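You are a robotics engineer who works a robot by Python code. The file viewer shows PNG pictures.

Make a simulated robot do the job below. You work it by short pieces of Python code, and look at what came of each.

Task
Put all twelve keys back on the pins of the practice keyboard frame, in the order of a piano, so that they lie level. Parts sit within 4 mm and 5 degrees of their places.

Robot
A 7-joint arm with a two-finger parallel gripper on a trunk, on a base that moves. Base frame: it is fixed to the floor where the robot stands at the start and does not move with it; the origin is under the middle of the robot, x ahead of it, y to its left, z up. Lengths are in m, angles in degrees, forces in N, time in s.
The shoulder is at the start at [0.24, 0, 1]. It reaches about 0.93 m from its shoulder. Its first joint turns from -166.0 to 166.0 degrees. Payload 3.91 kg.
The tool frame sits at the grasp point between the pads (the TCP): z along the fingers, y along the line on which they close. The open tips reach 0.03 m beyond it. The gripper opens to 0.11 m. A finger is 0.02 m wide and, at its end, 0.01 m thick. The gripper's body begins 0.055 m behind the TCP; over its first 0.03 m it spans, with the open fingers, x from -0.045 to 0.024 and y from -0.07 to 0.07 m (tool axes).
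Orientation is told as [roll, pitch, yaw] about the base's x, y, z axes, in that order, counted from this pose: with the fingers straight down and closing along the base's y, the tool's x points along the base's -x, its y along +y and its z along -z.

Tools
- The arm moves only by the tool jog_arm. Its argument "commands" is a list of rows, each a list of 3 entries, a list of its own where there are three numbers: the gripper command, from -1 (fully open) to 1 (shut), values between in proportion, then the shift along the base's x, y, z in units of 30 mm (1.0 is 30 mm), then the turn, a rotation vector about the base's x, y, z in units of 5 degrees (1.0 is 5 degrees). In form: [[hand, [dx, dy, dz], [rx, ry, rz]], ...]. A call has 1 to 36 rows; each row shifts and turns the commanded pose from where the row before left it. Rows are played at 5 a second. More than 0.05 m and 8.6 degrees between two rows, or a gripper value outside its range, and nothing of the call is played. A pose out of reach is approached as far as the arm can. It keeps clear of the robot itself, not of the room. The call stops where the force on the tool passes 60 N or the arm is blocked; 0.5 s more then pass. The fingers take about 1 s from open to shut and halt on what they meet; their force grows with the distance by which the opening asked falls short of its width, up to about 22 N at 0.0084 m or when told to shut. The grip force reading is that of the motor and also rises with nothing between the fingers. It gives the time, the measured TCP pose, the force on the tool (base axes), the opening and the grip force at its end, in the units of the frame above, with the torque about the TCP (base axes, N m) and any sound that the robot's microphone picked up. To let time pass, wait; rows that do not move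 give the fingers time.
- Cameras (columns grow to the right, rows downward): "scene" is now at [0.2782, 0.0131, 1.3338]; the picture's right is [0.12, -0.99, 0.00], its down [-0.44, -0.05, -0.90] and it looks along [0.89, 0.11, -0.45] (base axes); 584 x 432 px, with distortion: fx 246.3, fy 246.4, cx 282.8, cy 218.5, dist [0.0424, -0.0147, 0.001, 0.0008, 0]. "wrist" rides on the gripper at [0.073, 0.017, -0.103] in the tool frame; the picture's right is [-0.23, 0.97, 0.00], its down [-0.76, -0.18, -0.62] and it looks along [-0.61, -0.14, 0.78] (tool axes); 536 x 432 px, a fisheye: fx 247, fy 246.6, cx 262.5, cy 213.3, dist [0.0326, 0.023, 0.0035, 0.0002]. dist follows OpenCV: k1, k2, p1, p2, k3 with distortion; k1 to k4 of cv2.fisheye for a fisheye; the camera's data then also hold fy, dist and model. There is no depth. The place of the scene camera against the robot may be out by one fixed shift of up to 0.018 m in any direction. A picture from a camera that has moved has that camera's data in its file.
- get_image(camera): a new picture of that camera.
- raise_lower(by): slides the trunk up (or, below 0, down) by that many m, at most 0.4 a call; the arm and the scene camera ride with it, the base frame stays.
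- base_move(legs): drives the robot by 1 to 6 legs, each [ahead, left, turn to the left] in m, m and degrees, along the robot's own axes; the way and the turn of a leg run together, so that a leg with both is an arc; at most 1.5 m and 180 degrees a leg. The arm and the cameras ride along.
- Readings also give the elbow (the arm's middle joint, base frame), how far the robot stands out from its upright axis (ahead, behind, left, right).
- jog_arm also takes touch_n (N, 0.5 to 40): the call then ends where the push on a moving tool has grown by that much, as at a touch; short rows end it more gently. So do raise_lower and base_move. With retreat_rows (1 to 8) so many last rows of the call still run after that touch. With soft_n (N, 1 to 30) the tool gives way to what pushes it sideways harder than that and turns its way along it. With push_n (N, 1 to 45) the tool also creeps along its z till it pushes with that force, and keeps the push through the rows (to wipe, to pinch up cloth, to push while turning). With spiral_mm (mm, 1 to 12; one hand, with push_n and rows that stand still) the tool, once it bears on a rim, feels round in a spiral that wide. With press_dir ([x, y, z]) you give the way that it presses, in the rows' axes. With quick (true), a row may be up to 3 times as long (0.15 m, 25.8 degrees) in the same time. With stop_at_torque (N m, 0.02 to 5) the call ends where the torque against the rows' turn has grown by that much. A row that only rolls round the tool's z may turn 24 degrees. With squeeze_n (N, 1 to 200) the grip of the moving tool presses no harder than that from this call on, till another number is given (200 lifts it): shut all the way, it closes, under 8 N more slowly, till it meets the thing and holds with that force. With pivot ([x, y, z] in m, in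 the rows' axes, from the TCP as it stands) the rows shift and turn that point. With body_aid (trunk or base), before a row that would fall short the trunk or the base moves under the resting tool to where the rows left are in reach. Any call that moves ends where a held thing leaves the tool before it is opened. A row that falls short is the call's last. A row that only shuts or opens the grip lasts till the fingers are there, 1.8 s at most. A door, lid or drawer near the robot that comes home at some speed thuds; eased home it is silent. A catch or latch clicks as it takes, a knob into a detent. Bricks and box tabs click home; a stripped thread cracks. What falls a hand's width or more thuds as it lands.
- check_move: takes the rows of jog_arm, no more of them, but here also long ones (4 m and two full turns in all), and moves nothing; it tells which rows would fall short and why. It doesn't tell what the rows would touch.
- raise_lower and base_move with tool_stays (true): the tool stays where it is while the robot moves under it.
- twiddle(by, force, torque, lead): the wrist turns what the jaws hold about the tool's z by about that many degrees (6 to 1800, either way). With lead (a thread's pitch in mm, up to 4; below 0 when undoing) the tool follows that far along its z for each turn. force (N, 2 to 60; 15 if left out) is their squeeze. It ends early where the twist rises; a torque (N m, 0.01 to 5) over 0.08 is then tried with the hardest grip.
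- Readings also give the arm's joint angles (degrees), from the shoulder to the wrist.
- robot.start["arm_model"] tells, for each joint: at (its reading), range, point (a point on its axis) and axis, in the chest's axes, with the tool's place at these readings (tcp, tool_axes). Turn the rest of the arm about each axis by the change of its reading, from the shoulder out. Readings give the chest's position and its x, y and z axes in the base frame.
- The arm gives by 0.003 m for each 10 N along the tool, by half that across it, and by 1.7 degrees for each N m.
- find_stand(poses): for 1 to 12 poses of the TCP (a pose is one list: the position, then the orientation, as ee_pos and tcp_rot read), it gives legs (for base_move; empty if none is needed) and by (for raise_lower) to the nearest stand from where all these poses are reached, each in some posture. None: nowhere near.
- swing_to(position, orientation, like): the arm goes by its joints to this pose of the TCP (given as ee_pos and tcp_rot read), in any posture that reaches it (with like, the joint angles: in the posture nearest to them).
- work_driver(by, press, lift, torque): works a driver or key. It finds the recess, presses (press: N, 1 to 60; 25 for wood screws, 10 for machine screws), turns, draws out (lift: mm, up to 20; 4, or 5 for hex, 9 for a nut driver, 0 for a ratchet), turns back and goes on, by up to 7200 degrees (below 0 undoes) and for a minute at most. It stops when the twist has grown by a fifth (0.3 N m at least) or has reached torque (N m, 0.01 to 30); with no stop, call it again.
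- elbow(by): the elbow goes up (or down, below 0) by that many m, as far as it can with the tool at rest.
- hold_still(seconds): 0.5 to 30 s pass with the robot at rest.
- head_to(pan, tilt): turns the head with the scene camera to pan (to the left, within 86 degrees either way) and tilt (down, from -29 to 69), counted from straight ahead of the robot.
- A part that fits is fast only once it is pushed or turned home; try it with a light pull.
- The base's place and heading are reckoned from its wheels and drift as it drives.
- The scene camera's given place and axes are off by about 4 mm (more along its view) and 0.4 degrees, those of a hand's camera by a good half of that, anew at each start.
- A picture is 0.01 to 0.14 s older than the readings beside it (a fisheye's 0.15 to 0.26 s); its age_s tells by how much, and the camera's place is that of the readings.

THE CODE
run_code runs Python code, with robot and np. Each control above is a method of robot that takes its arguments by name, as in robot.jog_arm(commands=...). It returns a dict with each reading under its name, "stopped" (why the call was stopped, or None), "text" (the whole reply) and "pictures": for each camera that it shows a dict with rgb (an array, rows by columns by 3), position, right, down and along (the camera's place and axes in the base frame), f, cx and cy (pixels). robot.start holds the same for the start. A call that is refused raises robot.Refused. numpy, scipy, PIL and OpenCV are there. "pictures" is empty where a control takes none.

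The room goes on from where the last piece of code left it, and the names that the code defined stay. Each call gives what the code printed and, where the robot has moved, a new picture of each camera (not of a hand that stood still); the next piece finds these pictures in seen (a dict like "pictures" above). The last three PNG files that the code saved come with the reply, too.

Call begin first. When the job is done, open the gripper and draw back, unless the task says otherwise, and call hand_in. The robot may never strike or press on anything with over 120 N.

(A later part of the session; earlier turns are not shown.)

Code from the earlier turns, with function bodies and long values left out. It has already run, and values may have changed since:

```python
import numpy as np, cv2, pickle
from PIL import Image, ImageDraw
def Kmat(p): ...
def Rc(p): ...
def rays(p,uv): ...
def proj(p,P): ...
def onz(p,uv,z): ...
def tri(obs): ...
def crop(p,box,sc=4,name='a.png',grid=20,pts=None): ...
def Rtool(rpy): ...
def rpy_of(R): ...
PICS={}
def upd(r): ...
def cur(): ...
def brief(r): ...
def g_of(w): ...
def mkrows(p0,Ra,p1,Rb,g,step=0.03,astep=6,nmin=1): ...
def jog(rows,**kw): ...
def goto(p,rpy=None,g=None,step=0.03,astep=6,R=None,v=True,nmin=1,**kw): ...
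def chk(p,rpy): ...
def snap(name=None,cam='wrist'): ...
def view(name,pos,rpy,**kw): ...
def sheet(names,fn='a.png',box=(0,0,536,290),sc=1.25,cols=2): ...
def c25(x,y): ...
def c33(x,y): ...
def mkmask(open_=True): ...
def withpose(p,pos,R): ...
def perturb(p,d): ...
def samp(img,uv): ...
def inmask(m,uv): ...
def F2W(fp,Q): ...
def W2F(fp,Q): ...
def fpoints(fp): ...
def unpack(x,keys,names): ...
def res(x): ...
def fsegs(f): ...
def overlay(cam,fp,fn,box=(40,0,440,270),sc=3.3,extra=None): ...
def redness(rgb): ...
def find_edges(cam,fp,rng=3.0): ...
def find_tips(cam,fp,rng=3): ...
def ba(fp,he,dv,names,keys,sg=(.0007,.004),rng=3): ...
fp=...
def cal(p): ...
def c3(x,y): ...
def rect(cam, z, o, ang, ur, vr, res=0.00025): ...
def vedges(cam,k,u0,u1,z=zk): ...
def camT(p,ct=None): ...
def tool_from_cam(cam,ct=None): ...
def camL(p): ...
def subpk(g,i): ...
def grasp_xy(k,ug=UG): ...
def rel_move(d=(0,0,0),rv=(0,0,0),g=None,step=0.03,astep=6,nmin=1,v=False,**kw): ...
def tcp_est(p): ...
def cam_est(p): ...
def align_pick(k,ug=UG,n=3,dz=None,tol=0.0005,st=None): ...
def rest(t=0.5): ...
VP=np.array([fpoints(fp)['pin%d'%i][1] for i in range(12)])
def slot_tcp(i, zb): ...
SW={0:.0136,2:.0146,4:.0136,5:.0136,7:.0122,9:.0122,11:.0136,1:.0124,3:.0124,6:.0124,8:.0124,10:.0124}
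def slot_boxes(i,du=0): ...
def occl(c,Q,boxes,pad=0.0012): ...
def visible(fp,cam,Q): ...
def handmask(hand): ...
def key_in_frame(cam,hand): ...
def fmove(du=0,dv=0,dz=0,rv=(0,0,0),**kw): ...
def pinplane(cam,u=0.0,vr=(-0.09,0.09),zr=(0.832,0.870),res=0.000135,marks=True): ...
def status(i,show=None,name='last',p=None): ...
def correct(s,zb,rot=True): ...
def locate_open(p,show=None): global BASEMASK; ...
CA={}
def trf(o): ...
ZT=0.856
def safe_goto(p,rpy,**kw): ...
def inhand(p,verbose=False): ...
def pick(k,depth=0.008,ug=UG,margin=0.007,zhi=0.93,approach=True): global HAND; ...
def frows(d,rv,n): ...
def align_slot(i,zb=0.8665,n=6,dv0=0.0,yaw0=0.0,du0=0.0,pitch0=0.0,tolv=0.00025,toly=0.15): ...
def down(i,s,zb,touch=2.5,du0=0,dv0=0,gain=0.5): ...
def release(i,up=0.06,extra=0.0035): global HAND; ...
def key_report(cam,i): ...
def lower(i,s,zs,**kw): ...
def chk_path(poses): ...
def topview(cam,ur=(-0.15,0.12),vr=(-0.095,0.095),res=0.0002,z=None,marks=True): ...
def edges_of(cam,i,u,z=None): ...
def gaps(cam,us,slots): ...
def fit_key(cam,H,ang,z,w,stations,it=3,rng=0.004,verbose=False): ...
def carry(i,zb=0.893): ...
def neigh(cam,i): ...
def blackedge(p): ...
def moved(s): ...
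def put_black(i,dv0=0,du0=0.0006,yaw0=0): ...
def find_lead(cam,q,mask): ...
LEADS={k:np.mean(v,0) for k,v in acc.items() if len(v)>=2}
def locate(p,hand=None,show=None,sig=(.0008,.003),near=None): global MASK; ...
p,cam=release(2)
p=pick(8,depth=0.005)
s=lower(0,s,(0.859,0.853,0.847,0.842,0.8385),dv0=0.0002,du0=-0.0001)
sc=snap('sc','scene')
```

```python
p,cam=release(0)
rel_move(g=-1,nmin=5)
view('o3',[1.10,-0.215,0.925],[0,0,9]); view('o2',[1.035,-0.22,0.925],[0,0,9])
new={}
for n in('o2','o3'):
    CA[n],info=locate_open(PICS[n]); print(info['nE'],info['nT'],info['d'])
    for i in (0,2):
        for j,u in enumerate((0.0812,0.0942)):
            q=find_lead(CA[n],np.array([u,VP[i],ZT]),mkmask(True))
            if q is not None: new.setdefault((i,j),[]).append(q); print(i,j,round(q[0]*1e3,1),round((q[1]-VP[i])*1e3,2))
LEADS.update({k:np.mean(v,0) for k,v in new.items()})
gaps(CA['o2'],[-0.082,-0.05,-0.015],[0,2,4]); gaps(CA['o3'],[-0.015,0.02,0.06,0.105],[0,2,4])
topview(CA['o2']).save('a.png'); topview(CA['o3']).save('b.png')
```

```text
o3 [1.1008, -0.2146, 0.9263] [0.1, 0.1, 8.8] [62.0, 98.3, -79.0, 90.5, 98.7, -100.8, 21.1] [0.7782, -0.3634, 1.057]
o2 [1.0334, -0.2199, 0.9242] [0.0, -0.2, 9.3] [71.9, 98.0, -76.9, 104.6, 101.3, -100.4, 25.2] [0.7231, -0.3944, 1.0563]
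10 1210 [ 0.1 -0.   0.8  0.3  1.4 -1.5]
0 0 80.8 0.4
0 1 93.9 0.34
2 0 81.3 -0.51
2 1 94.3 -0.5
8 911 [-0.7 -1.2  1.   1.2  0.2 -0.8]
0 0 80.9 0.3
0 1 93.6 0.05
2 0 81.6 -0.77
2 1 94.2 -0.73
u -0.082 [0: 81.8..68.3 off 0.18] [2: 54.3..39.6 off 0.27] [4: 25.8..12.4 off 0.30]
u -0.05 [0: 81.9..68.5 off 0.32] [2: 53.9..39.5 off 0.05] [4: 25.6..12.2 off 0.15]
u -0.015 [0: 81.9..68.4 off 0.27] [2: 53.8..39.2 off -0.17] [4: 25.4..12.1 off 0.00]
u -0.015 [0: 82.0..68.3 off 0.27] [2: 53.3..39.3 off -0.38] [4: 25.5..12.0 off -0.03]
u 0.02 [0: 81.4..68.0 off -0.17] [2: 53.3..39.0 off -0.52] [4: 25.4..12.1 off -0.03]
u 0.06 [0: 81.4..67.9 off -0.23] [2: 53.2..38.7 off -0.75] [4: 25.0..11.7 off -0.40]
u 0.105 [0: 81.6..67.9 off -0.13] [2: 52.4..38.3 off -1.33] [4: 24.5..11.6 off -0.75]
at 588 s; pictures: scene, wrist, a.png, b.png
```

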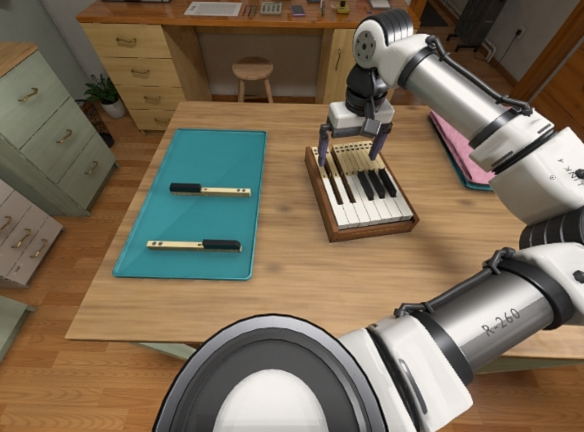

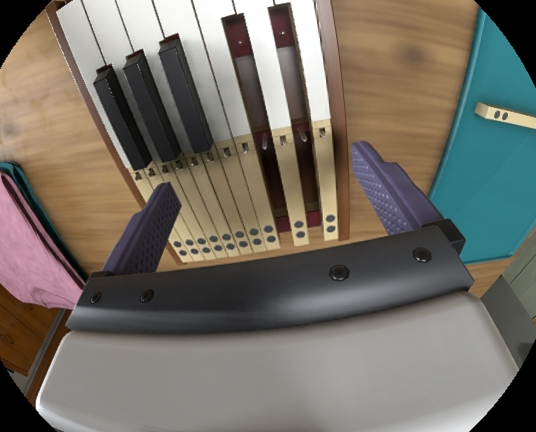

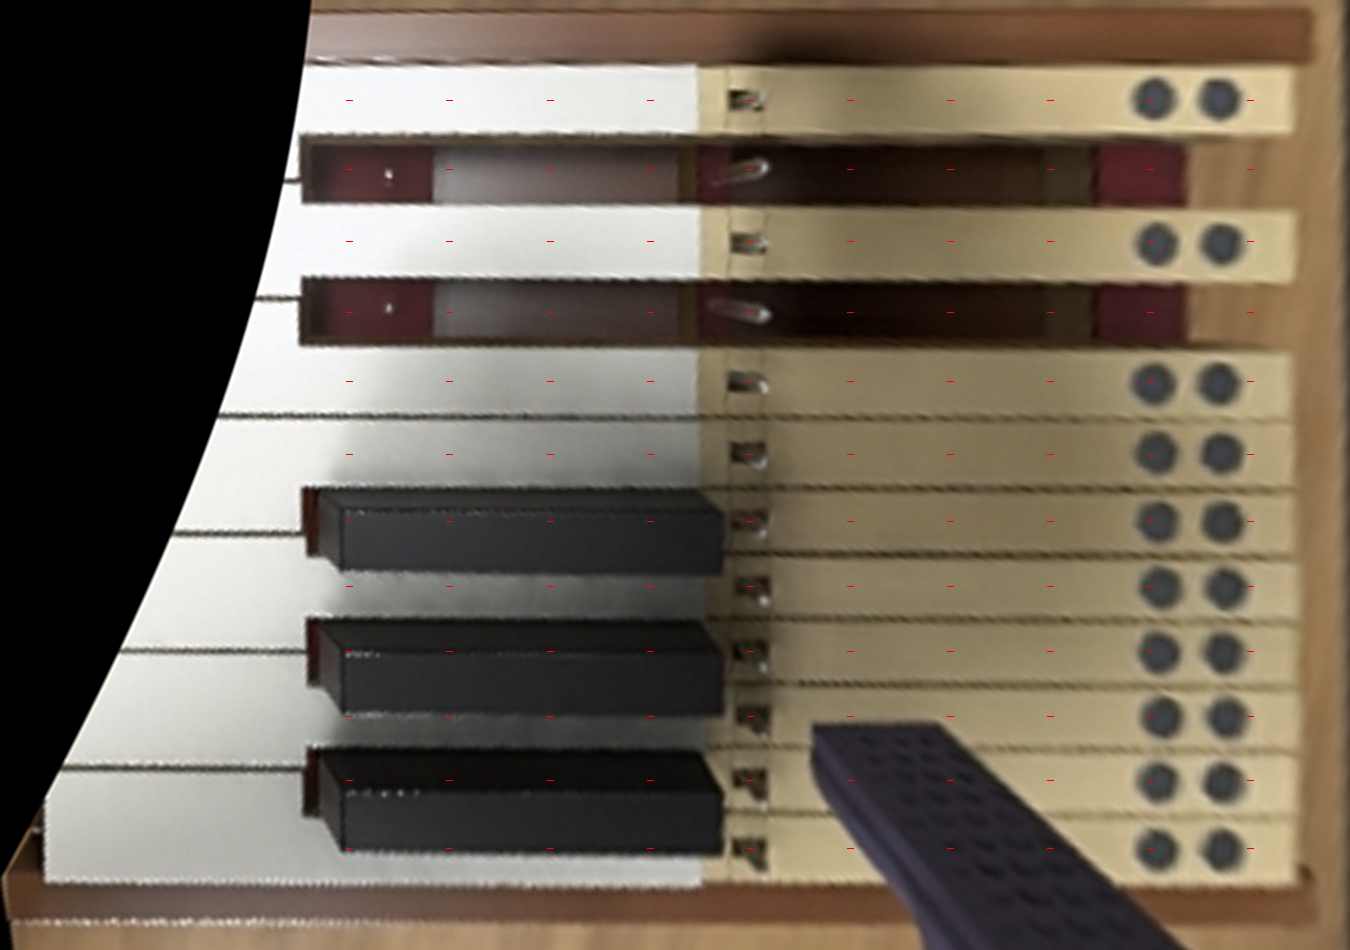

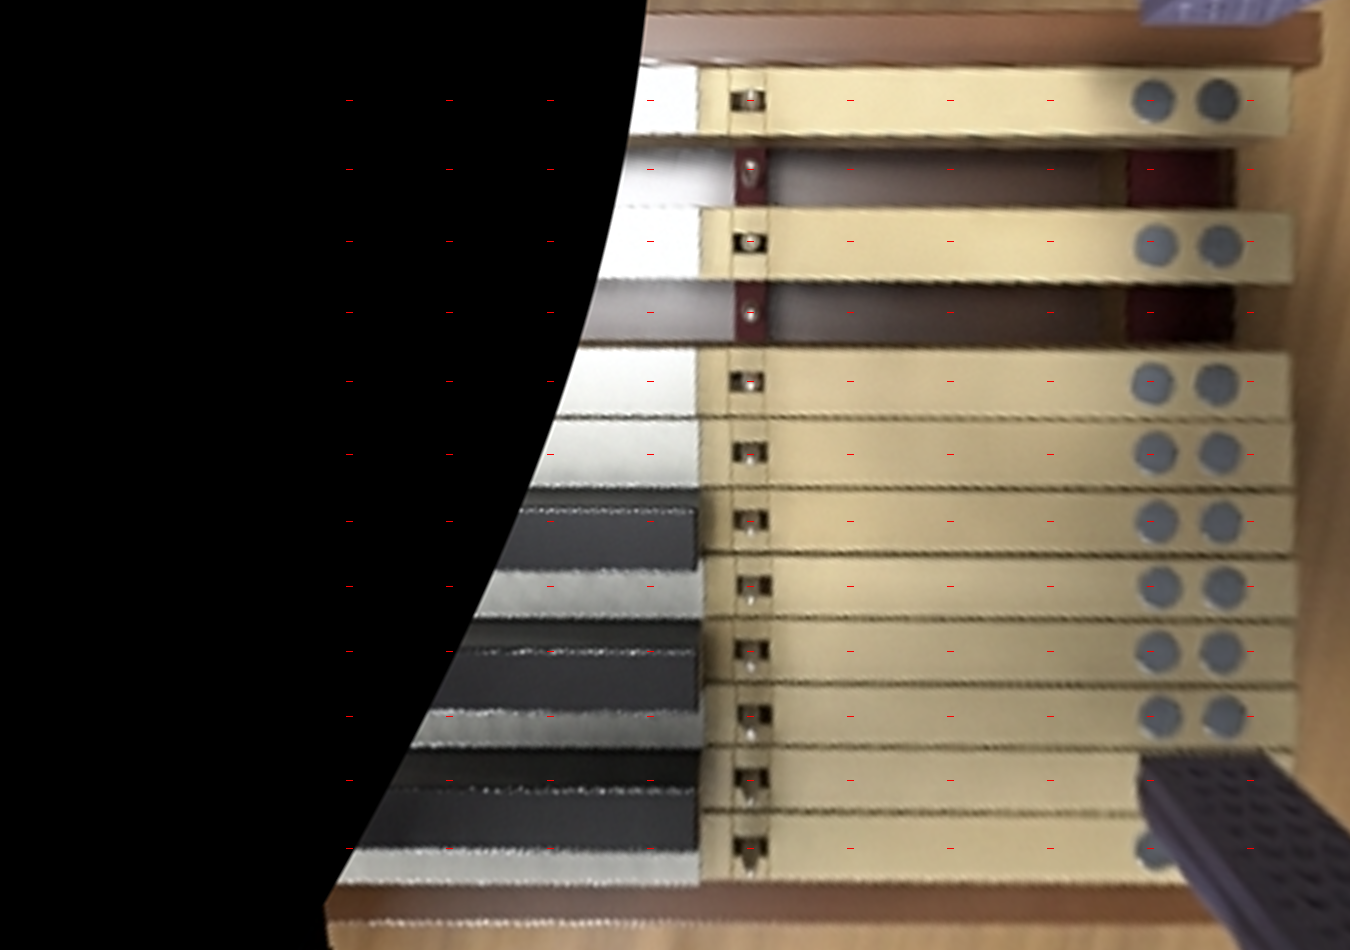

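```python
rel_move((0,0,0.015))
p=pick(6,depth=0.0048); crop(p,(150,0,400,270),3,'c.png')
s=put_black(1,dv0=-0.0001,du0=0.0003,yaw0=-0.13)
sc=snap('sc','scene'); crop(sc,(290,125,440,275),6,'b.png')
```

```text
align 6 d [ -1.65  -2.4  -11.34] rv [-0.26 -0.14  0.18] score 0.91 w 12.5 z 0.8713
align 6 d [-0.32 -0.16 -0.74] rv [ 0.34 -0.09 -0.29] score 0.86 w 12.5 z 0.8607
align 6 d [-0.19  0.51  0.9 ] rv [-0.21 -0.17  0.18] score 0.87 w 12.3 z 0.8591
align 6 d [0.1  0.52 0.78] rv [-0.16  0.34  0.22] score 0.86 w 12.3 z 0.8592
at depth 4.1 [ -0.08  -0.23 -92.01]
width 0.0115 22.3 zin -0.0252
  inhand H [-23.06   0.16] Hc [-23.06   0.71] ang 0.00 score 0.80 w 11.80
t 605.8 pos [1.0101, 0.0939, 0.9372] rot [0.0, -0.2, -92.0] F [0.0, 0.1, -0.1] M [0.01, -0.01, 0.0] w 0.0115 ff 22.0 | stop: None
    q [36.7, 109.8, -82.7, 108.0, 111.1, -90.9, 164.6] elb [0.8725, -0.2369, 1.1276] chest [0.4822, -0.063, 1.0008] []
  inhand H [-22.82   0.21] Hc [-22.82  -0.24] ang 0.00 score 0.87 w 13.30
  inhand H [-23.26   0.23] Hc [-23.26   0.18] ang 0.00 score 0.93 w 12.60
  inhand H [-23.47   0.31] Hc [-23.47   0.21] ang 0.00 score 0.93 w 12.40
  zin -0.0246
slot 1 hole du 0.68 dv 1.48 zb 0.8808 | front dv 1.73 yaw -0.12 roll 0.05 pitch 0.14 | nE 3 nT 607 [0.6 0.1 0.3 0.3 1.2 0.8]
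slot 1 hole du 0.50 dv -0.42 zb 0.8673 | front dv -0.20 yaw -0.11 roll -0.02 pitch 0.18 | nE 2 nT 608 [-0.1  0.  -0.3 -0.3  0.  -1.1]
slot 1 hole du 0.75 dv -0.54 zb 0.8676 | front dv -1.30 yaw 0.37 roll 0.11 pitch 0.21 | nE 3 nT 609 [-0.1 -0.6  0.4  0.7  0.8 -0.2]
slot 1 hole du 0.02 dv -0.26 zb 0.8680 | front dv -0.34 yaw 0.04 roll 0.20 pitch 0.14 | nE 3 nT 606 [-0.2 -0.   0.3  0.9  0.5 -0.4]
slot 1 hole du 0.29 dv -0.13 zb 0.8665 | front dv 0.85 yaw -0.48 roll 0.19 pitch 0.24 | nE 2 nT 606 [ 0.4 -0.6 -0.6  1.2  0.3  0.2]
slot 1 hole du 0.40 dv 0.79 zb 0.8680 | front dv 1.09 yaw -0.15 roll 0.07 pitch 0.22 | nE 2 nT 606 [-0.   0.4  0.  -0.6  0.  -0.4]
slot 1 hole du 0.52 dv -0.07 zb 0.8678 | front dv 0.23 yaw -0.15 roll 0.14 pitch 0.13 | nE 2 nT 607 [ 0.2 -0.1  0.3 -0.1  0.6  0.3]
aligned True {'pin3': [0.01, 0.07]}
  u -0.065 [0: L 0.15 R 0.30] [2: L -0.40 R 0.15]
  u -0.04 [0: L 0.15 R 0.20] [2: L 0.45 R 0.05]
  u -0.015 [0: L 0.05 R 0.25] [2: L 0.60 R -0.20]
  u 0.008 [0: L 0.15 R 0.30] [2: L -0.40 R -0.10]
  u 0.07 [0: L 1.75 R -1.25] [2: L 1.75 R 1.35]
  u 0.1 [0: L -1.70 R -1.55] [2: L 1.10 R -0.85]
[np.float64(-6.21), np.float64(-6.37)]
slot 1 hole du 0.61 dv -0.31 zb 0.8589 | front dv -0.02 yaw -0.14 roll 0.12 pitch 0.21 | nE 2 nT 609 [ 0.4 -0.8  0.3  0.7  0.7  0.5]
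  inhand H [-23.49   0.29] Hc [-23.49   0.24] ang 0.00 score 0.93 w 12.50
  F [-1.1, -0.2, -0.4] M [0.0, 0.04, -0.02]
  black edge [np.float64(-6.23), np.float64(-6.38)]
slot 1 hole du 0.43 dv -0.24 zb 0.8529 | front dv 0.04 yaw -0.14 roll 0.11 pitch 0.17 | nE 2 nT 309 [ 0.1  0.2  0.3 -0.1  1.  -0.1]
  inhand H [-23.48   0.28] Hc [-23.48   0.28] ang 0.00 score 0.93 w 12.40
  F [-0.8, 0.4, 0.1] M [-0.04, -0.02, 0.01]
  black edge [np.float64(-6.23), np.float64(-6.38)]
slot 1 hole du 0.35 dv -0.23 zb 0.8460 | front dv 0.07 yaw -0.14 roll 0.08 pitch 0.19 | nE 2 nT 209 [ 0.4  0.2 -0.6 -0.1  0.7  0.2]
  inhand H [-23.48   0.29] Hc [-23.48   0.29] ang 0.00 score 0.91 w 12.50
  F [0.5, -1.0, -0.2] M [0.0, -0.03, 0.03]
  black edge [np.float64(-6.23), np.float64(-6.38)]
slot 1 hole du 0.38 dv -0.09 zb 0.8431 | front dv 0.02 yaw -0.05 roll 0.10 pitch 0.14 | nE 2 nT 11 [-0.4  0.9  0.6 -0.5  1.3 -1.2]
  inhand H [-23.47   0.28] Hc [-23.47   0.28] ang 0.00 score 0.89 w 12.50
  F [0.1, 0.5, -0.8] M [0.0, -0.02, -0.02]
  black edge [np.float64(-6.24), np.float64(-6.38)]
at 633 s; pictures: scene, wrist, c.png, a.png, b.png
```

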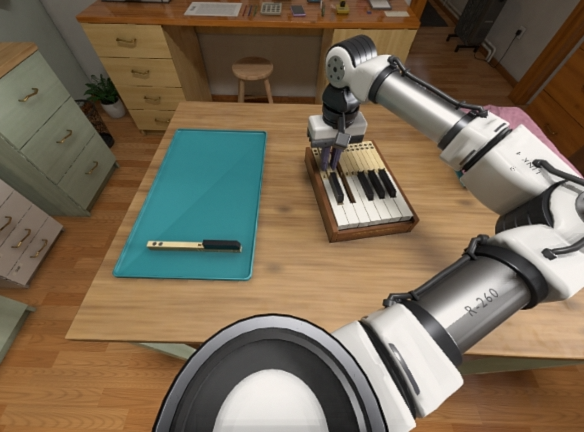

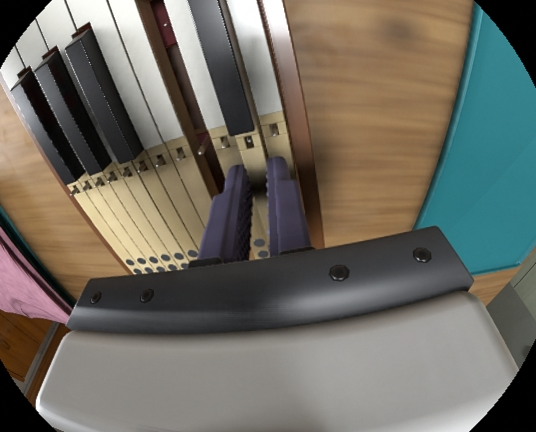

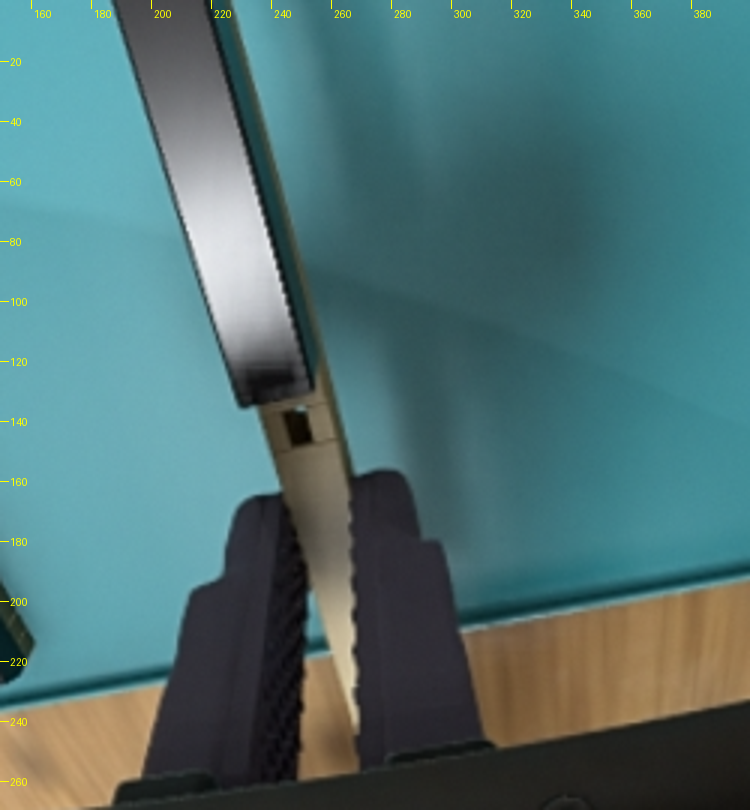

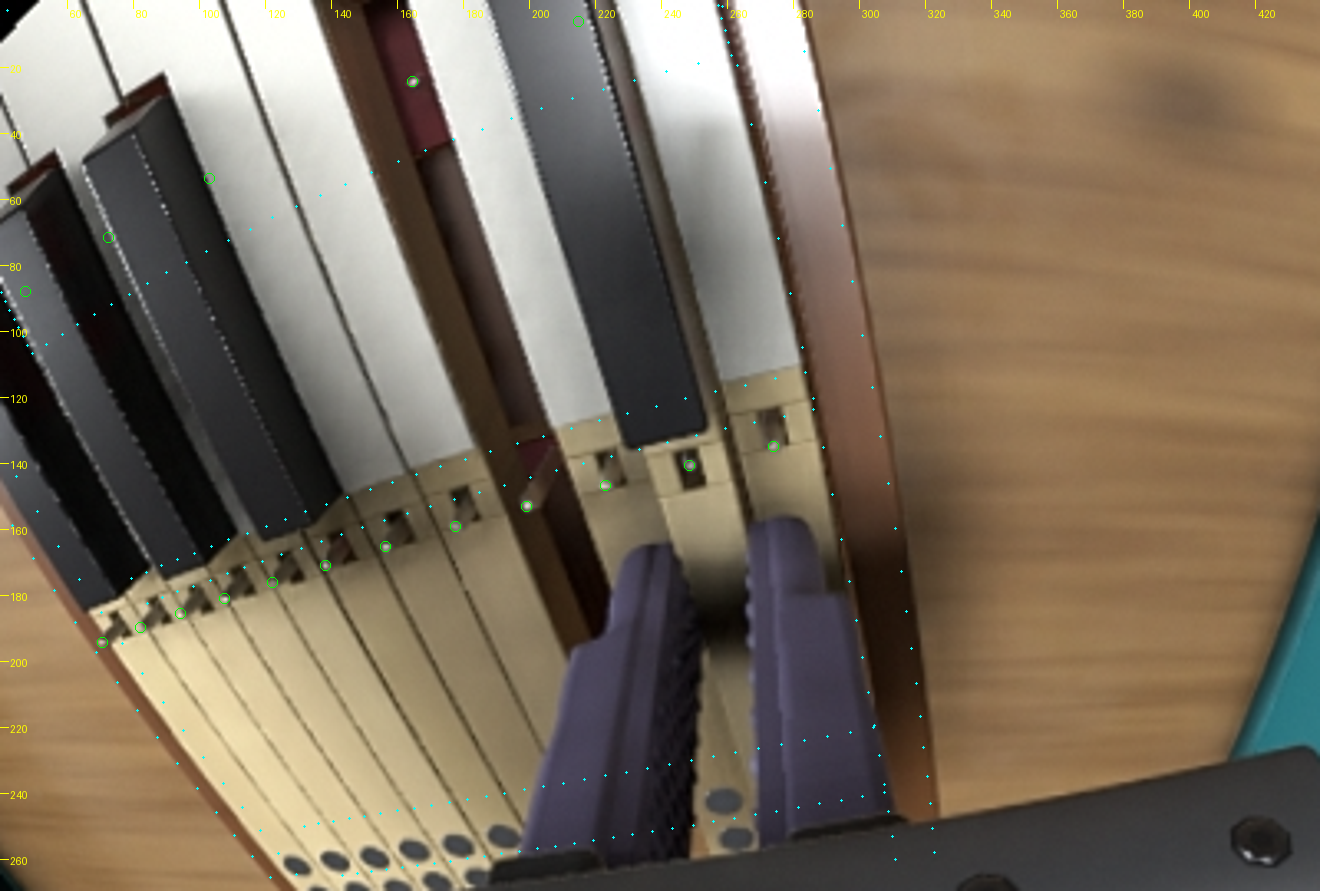

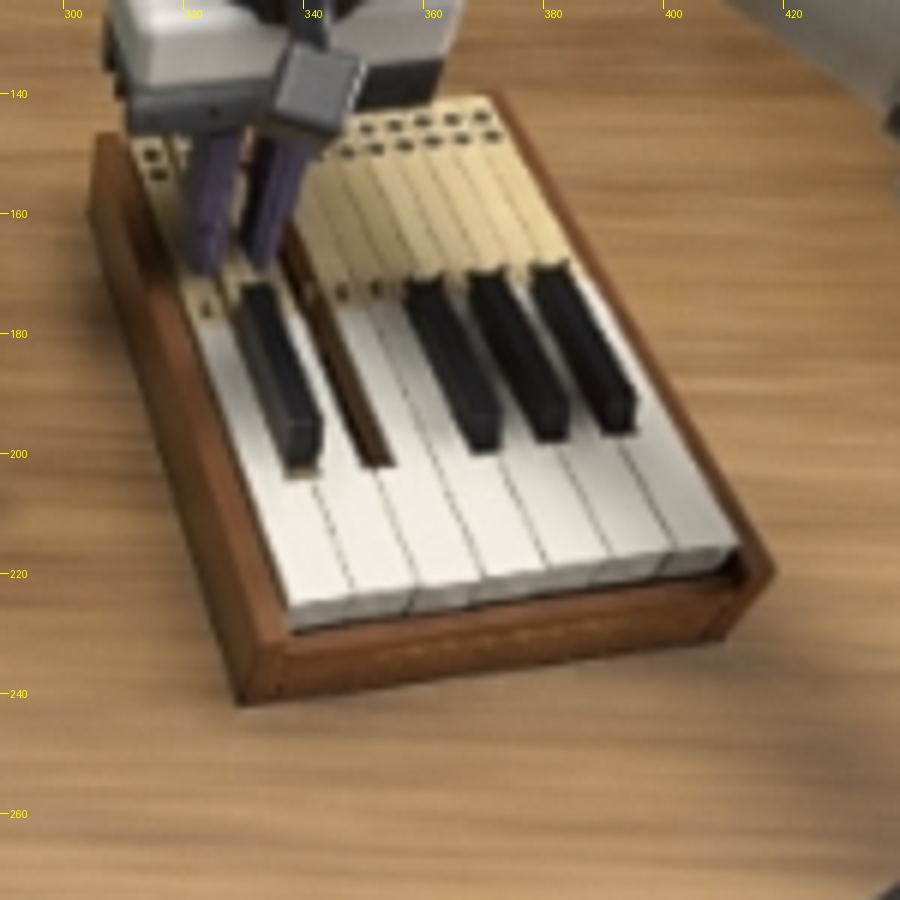

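```python
p,cam=release(1); key_report(cam,1).save('a.png')
rel_move(g=-1,nmin=5)
view('o4',[1.05,-0.215,0.925],[0,0,9]); CA['o4'],info=locate_open(PICS['o4']); print(info['nE'],info['nT'],info['d'])
gaps(CA['o4'],[-0.08,-0.05,-0.015,0.02,0.06,0.105],[2,4])
for i in (0,1,2):
    for j,u in enumerate((0.0812,0.0942)):
        q=find_lead(CA['o4'],np.array([u,VP[i],ZT]),mkmask(True))
        if q is not None:
            print(i,j,round(q[0]*1e3,1),round((q[1]-VP[i])*1e3,2))
            if i==1: LEADS[(i,j)]=q
topview(CA['o4']).save('c.png')
rel_move((0,0,0.015))
p=pick(2,depth=0.0048); crop(p,(150,0,400,270),3,'b.png')
```

```text
o4 [1.0503, -0.2144, 0.9247] [0.0, -0.3, 9.2] [69.7, 99.7, -78.7, 101.8, 101.9, -98.5, 24.8] [0.7366, -0.3848, 1.066]
5 1507 [-0.1 -0.   0.4 -0.  -0.3 -0.5]
u -0.08 [2: 54.1..39.7 off 0.25] [4: 25.8..12.4 off 0.35]
u -0.05 [2: 53.9..39.7 off 0.13] [4: 25.6..12.2 off 0.13]
u -0.015 [2: 53.7..39.4 off -0.13] [4: 25.3..12.0 off -0.10]
u 0.02 [2: 53.4..39.2 off -0.38] [4: 25.5..12.3 off 0.10]
u 0.06 [2: 53.1..38.9 off -0.67] [4: 25.3..12.1 off -0.05]
u 0.105 [2: 52.7..38.5 off -1.10] [4: 24.4..11.7 off -0.70]
0 0 80.8 0.33
0 1 93.8 0.32
1 0 81.4 -0.44
1 1 94.4 -0.5
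2 0 81.3 -0.5
2 1 94.2 -0.65
align 2 d [ -0.78  -0.37 -11.97] rv [-0.04  0.16 -0.05] score 0.82 w 12.5 z 0.872
align 2 d [-0.28 -0.45  0.8 ] rv [-0.08 -0.37 -0.08] score 0.77 w 12.4 z 0.8592
align 2 d [ 0.17  0.54 -0.84] rv [ 0.43  0.15 -0.03] score 0.75 w 12.5 z 0.8608
align 2 d [ 0.15 -0.5   0.97] rv [-0.03  0.2  -0.07] score 0.75 w 12.4 z 0.859
at depth 5.3 [ 0.33 -0.14 87.32]
width 0.0114 21.3 zin -0.0247
  inhand H [-24.24   0.27] Hc [-24.24   0.37] ang 0.00 score 0.72 w 12.50
t 660.5 pos [0.857, 0.1272, 0.9369] rot [0.4, 0.0, 87.3] F [-0.2, 0.5, 0.2] M [-0.01, -0.02, 0.02] w 0.0114 ff 21.6 | stop: None
    q [33.6, 103.0, -70.6, 130.6, 112.9, -95.6, 12.9] elb [0.8883, -0.2293, 1.0927] chest [0.4816, -0.0629, 0.9994] []
  inhand H [-24.19   0.23] Hc [-24.19   0.48] ang 0.00 score 0.87 w 12.50
at 661 s; pictures: scene, wrist, a.png, c.png, b.png
```

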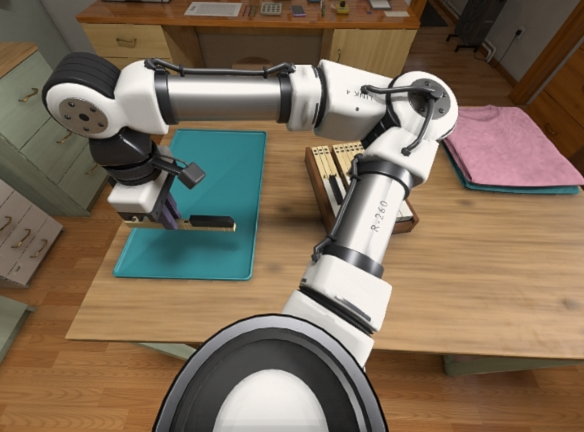

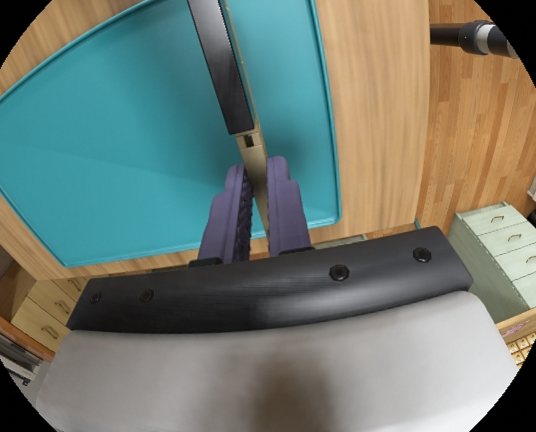

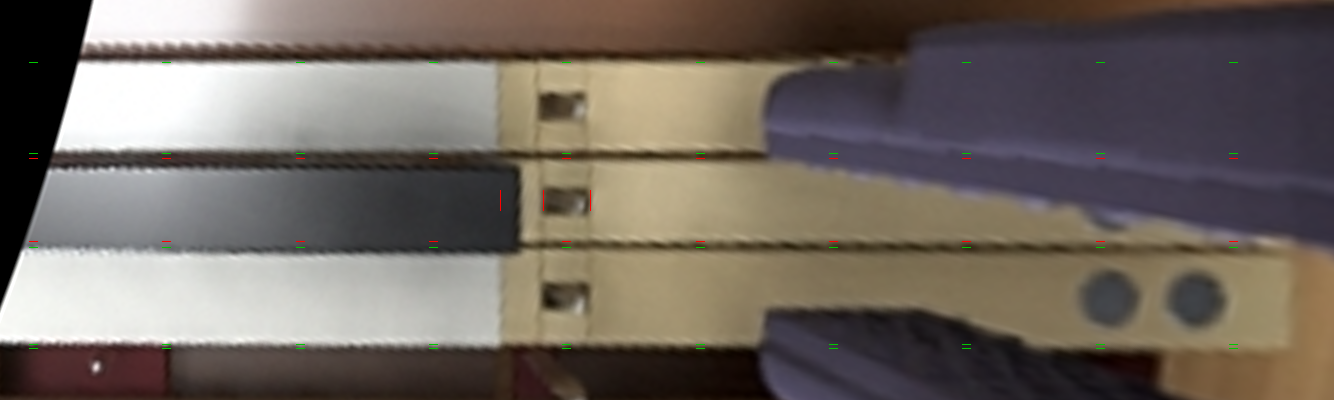

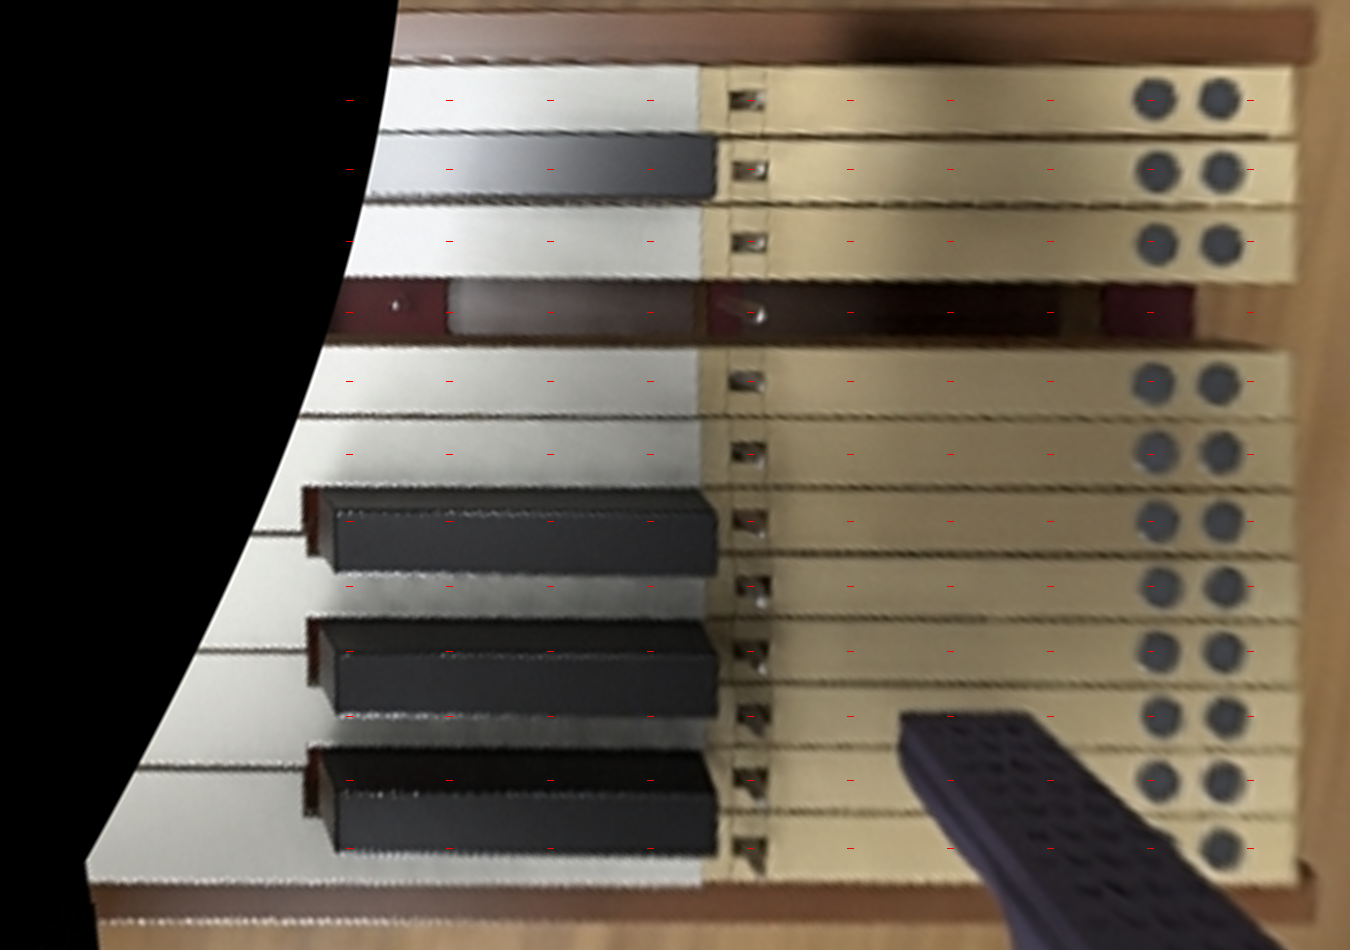

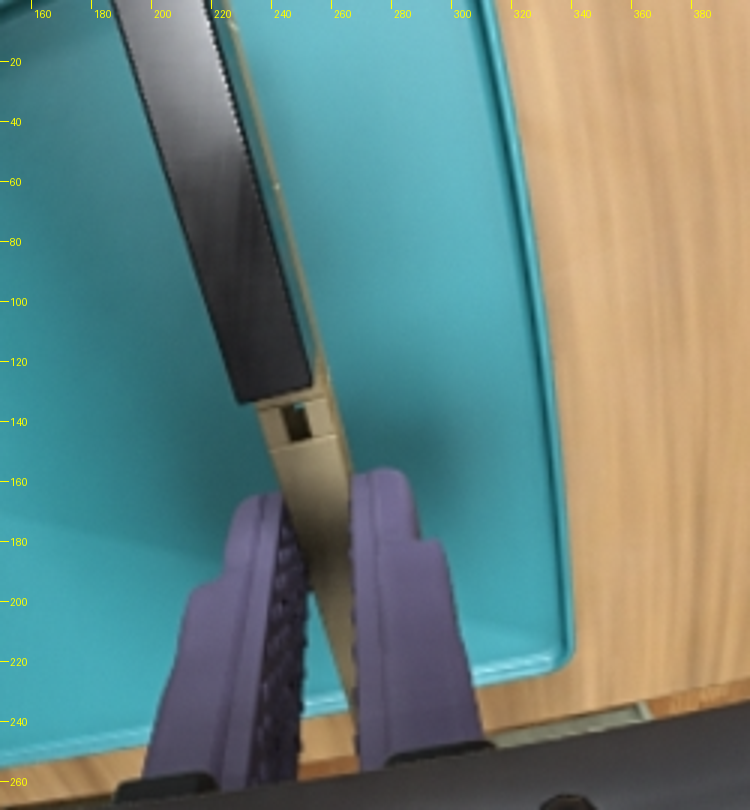

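```python
s=put_black(3,dv0=-0.0001,du0=0.0003,yaw0=-0.22)
sc=snap('sc','scene'); crop(sc,(290,125,440,275),6,'b.png')
```

```text
inhand H [-24.12   0.23] Hc [-24.12   0.13] ang 0.00 score 0.92 w 12.50
  inhand H [-24.32   0.31] Hc [-24.32   0.26] ang 0.00 score 0.92 w 12.50
  zin -0.0242
slot 3 hole du 0.13 dv 1.41 zb 0.8799 | front dv 1.94 yaw -0.26 roll -0.10 pitch 0.02 | nE 0 nT 508 [ 0.  -0.3  0.2  0.8 -0.6  1.1]
slot 3 hole du 0.31 dv -0.13 zb 0.8674 | front dv 0.32 yaw -0.22 roll -0.07 pitch 0.02 | nE 0 nT 506 [ 0.  -0.1 -0.   0.5  0.3  0.2]
aligned True {'pin1': [0.04, -0.08], 'pin2': [-0.06, 0.06], 'pin5': [-0.02, 0.19]}
  u -0.065 [2: L 0.15 R 0.40] [4: L -0.55 R 0.40]
  u -0.04 [2: L 0.00 R 0.20] [4: L 1.75 R 0.25]
  u -0.015 [2: L -0.25 R 0.05] [4: L 1.75 R -0.00]
  u 0.008 [2: L -0.35 R -0.10] [4: L -0.55 R 0.40]
  u 0.07 [2: L -1.75 R 1.00] [4: L 1.75 R 1.80]
  u 0.1 [2: L -0.30 R 1.75] [4: L 1.75 R -0.10]
[np.float64(-6.0), np.float64(-6.2)]
slot 3 hole du 0.51 dv 0.06 zb 0.8591 | front dv 0.55 yaw -0.24 roll -0.02 pitch -0.00 | nE 0 nT 504 [ 0.5 -0.4 -0.2  0.5 -0.2  0.6]
  inhand H [-24.33   0.3 ] Hc [-24.33   0.3 ] ang 0.00 score 0.92 w 12.50
  F [-0.6, 0.4, -0.8] M [0.02, 0.0, -0.01]
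  black edge [np.float64(-5.96), np.float64(-6.2)]
slot 3 hole du 0.77 dv -0.26 zb 0.8532 | front dv 0.20 yaw -0.22 roll -0.03 pitch -0.02 | nE 0 nT 409 [ 0.  -0.  -0.1 -0.5  0.1  1.1]
  inhand H [-24.36   0.3 ] Hc [-24.36   0.3 ] ang 0.00 score 0.92 w 12.50
  F [0.3, 0.3, 0.4] M [-0.02, 0.0, 0.02]
  black edge [np.float64(-5.94), np.float64(-6.21)]
slot 3 hole du 0.11 dv -0.07 zb 0.8468 | front dv 0.40 yaw -0.23 roll -0.06 pitch -0.00 | nE 0 nT 308 [-0.   0.1 -0.5 -0.5 -0.7  0.2]
  inhand H [-24.31   0.28] Hc [-24.31   0.33] ang 0.00 score 0.88 w 12.50
  F [0.2, -0.1, -1.3] M [-0.01, 0.04, -0.04]
  black edge [np.float64(-5.96), np.float64(-6.2)]
slot 3 hole du 0.10 dv -0.13 zb 0.8435 | front dv 0.26 yaw -0.19 roll 0.03 pitch 0.01 | nE 0 nT 207 [ 0.7 -0.1 -0.2 -0.3  1.   1. ]
  inhand H [-24.31   0.25] Hc [-24.31   0.3 ] ang 0.00 score 0.84 w 12.50
  F [0.1, 0.4, -0.5] M [-0.01, 0.02, 0.04]
  black edge [np.float64(-6.0), np.float64(-6.21)]
at 677 s; pictures: scene, wrist, a.png, b.png
```

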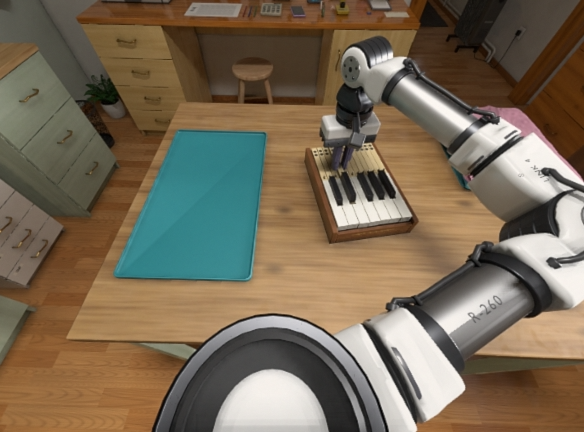

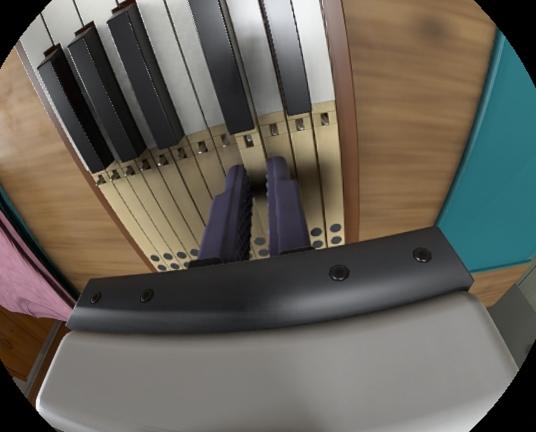

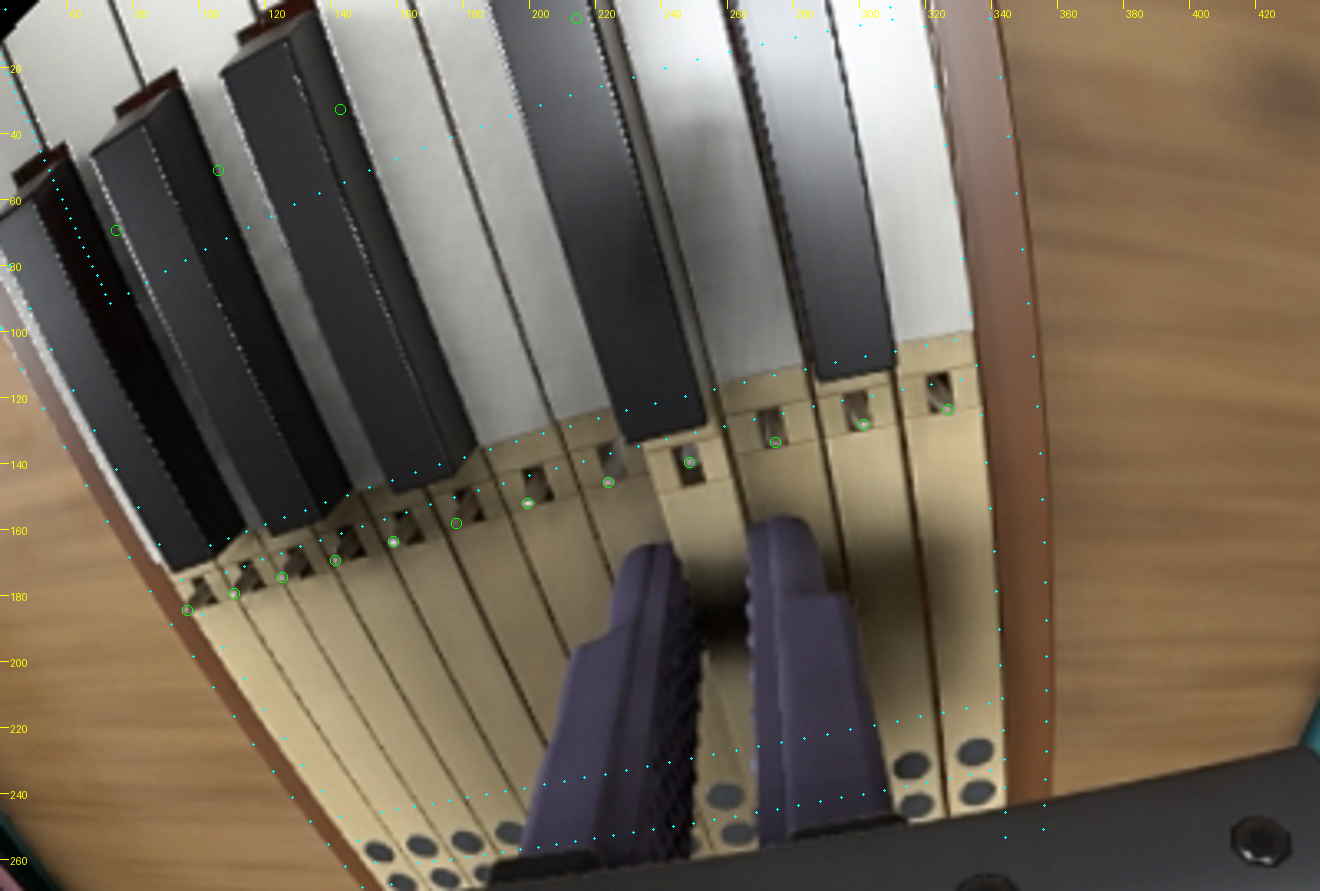

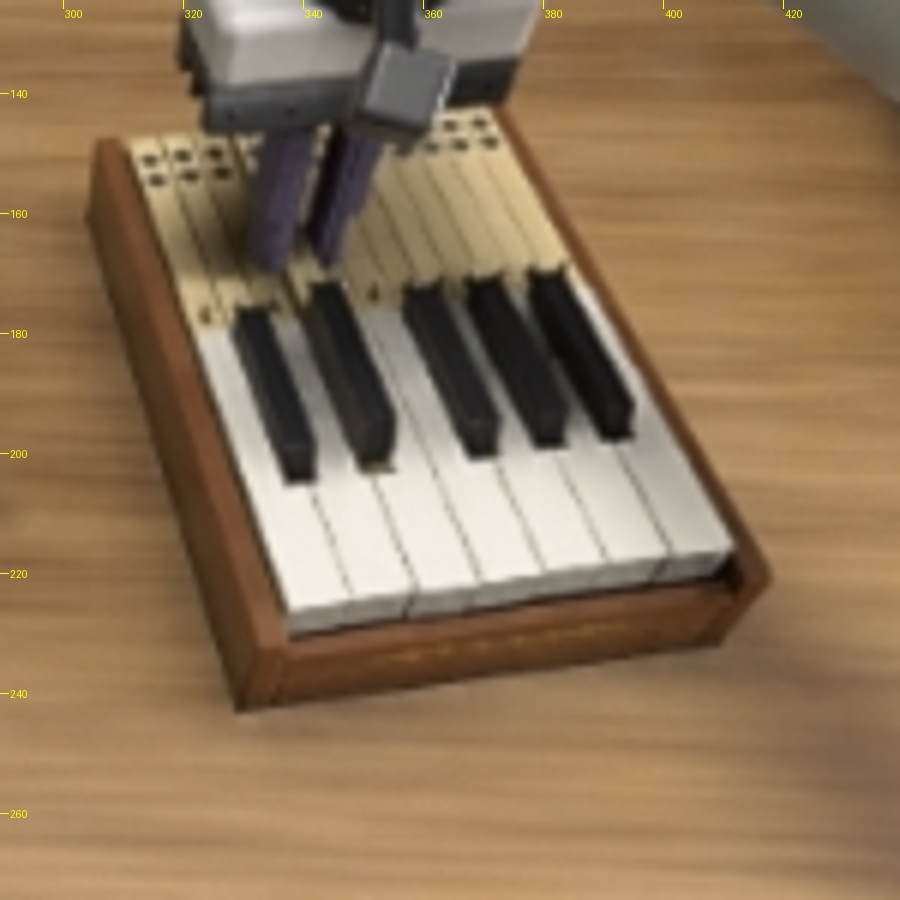

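```python
p,cam=release(3)
rel_move(g=-1,nmin=5)
view('e0',[1.09,-0.255,0.94],[0,0,9]); view('e1',[0.985,-0.272,0.95],[0,0,9])
view('e2',[0.915,-0.285,0.92],[0,-25,9])
for n in('e0','e1'):
    CA[n],info=locate_open(PICS[n]); print(n,info['nE'],info['nT'],info['d'])
topview(CA['e0']).save('a.png'); topview(CA['e1']).save('b.png'); crop(PICS['e2'],(60,0,460,270),3.3,'c.png')
```

```text
e0 [1.0908, -0.2543, 0.9386] [-0.2, -0.1, 9.1] [65.8, 100.2, -79.2, 89.1, 100.1, -100.7, 16.0] [0.7545, -0.3714, 1.0731]
e1 [0.985, -0.2725, 0.9512] [0.4, -0.1, 9.1] [83.1, 103.1, -75.8, 107.7, 107.4, -99.0, 18.4] [0.6562, -0.4046, 1.0864]
e2 [0.9156, -0.2842, 0.9214] [-0.1, -24.9, 8.8] [107.4, 89.9, -69.6, 131.5, 96.6, -81.2, 16.5] [0.5044, -0.416, 1.0032]
e0 0 1511 [ 0.3 -0.6  0.5  0.6  2.3  0.1]
e1 0 6 [ 0.8 -0.8 -0.5  3.   2.6  1.8]
at 690 s; pictures: scene, wrist, a.png, b.png, c.png
```

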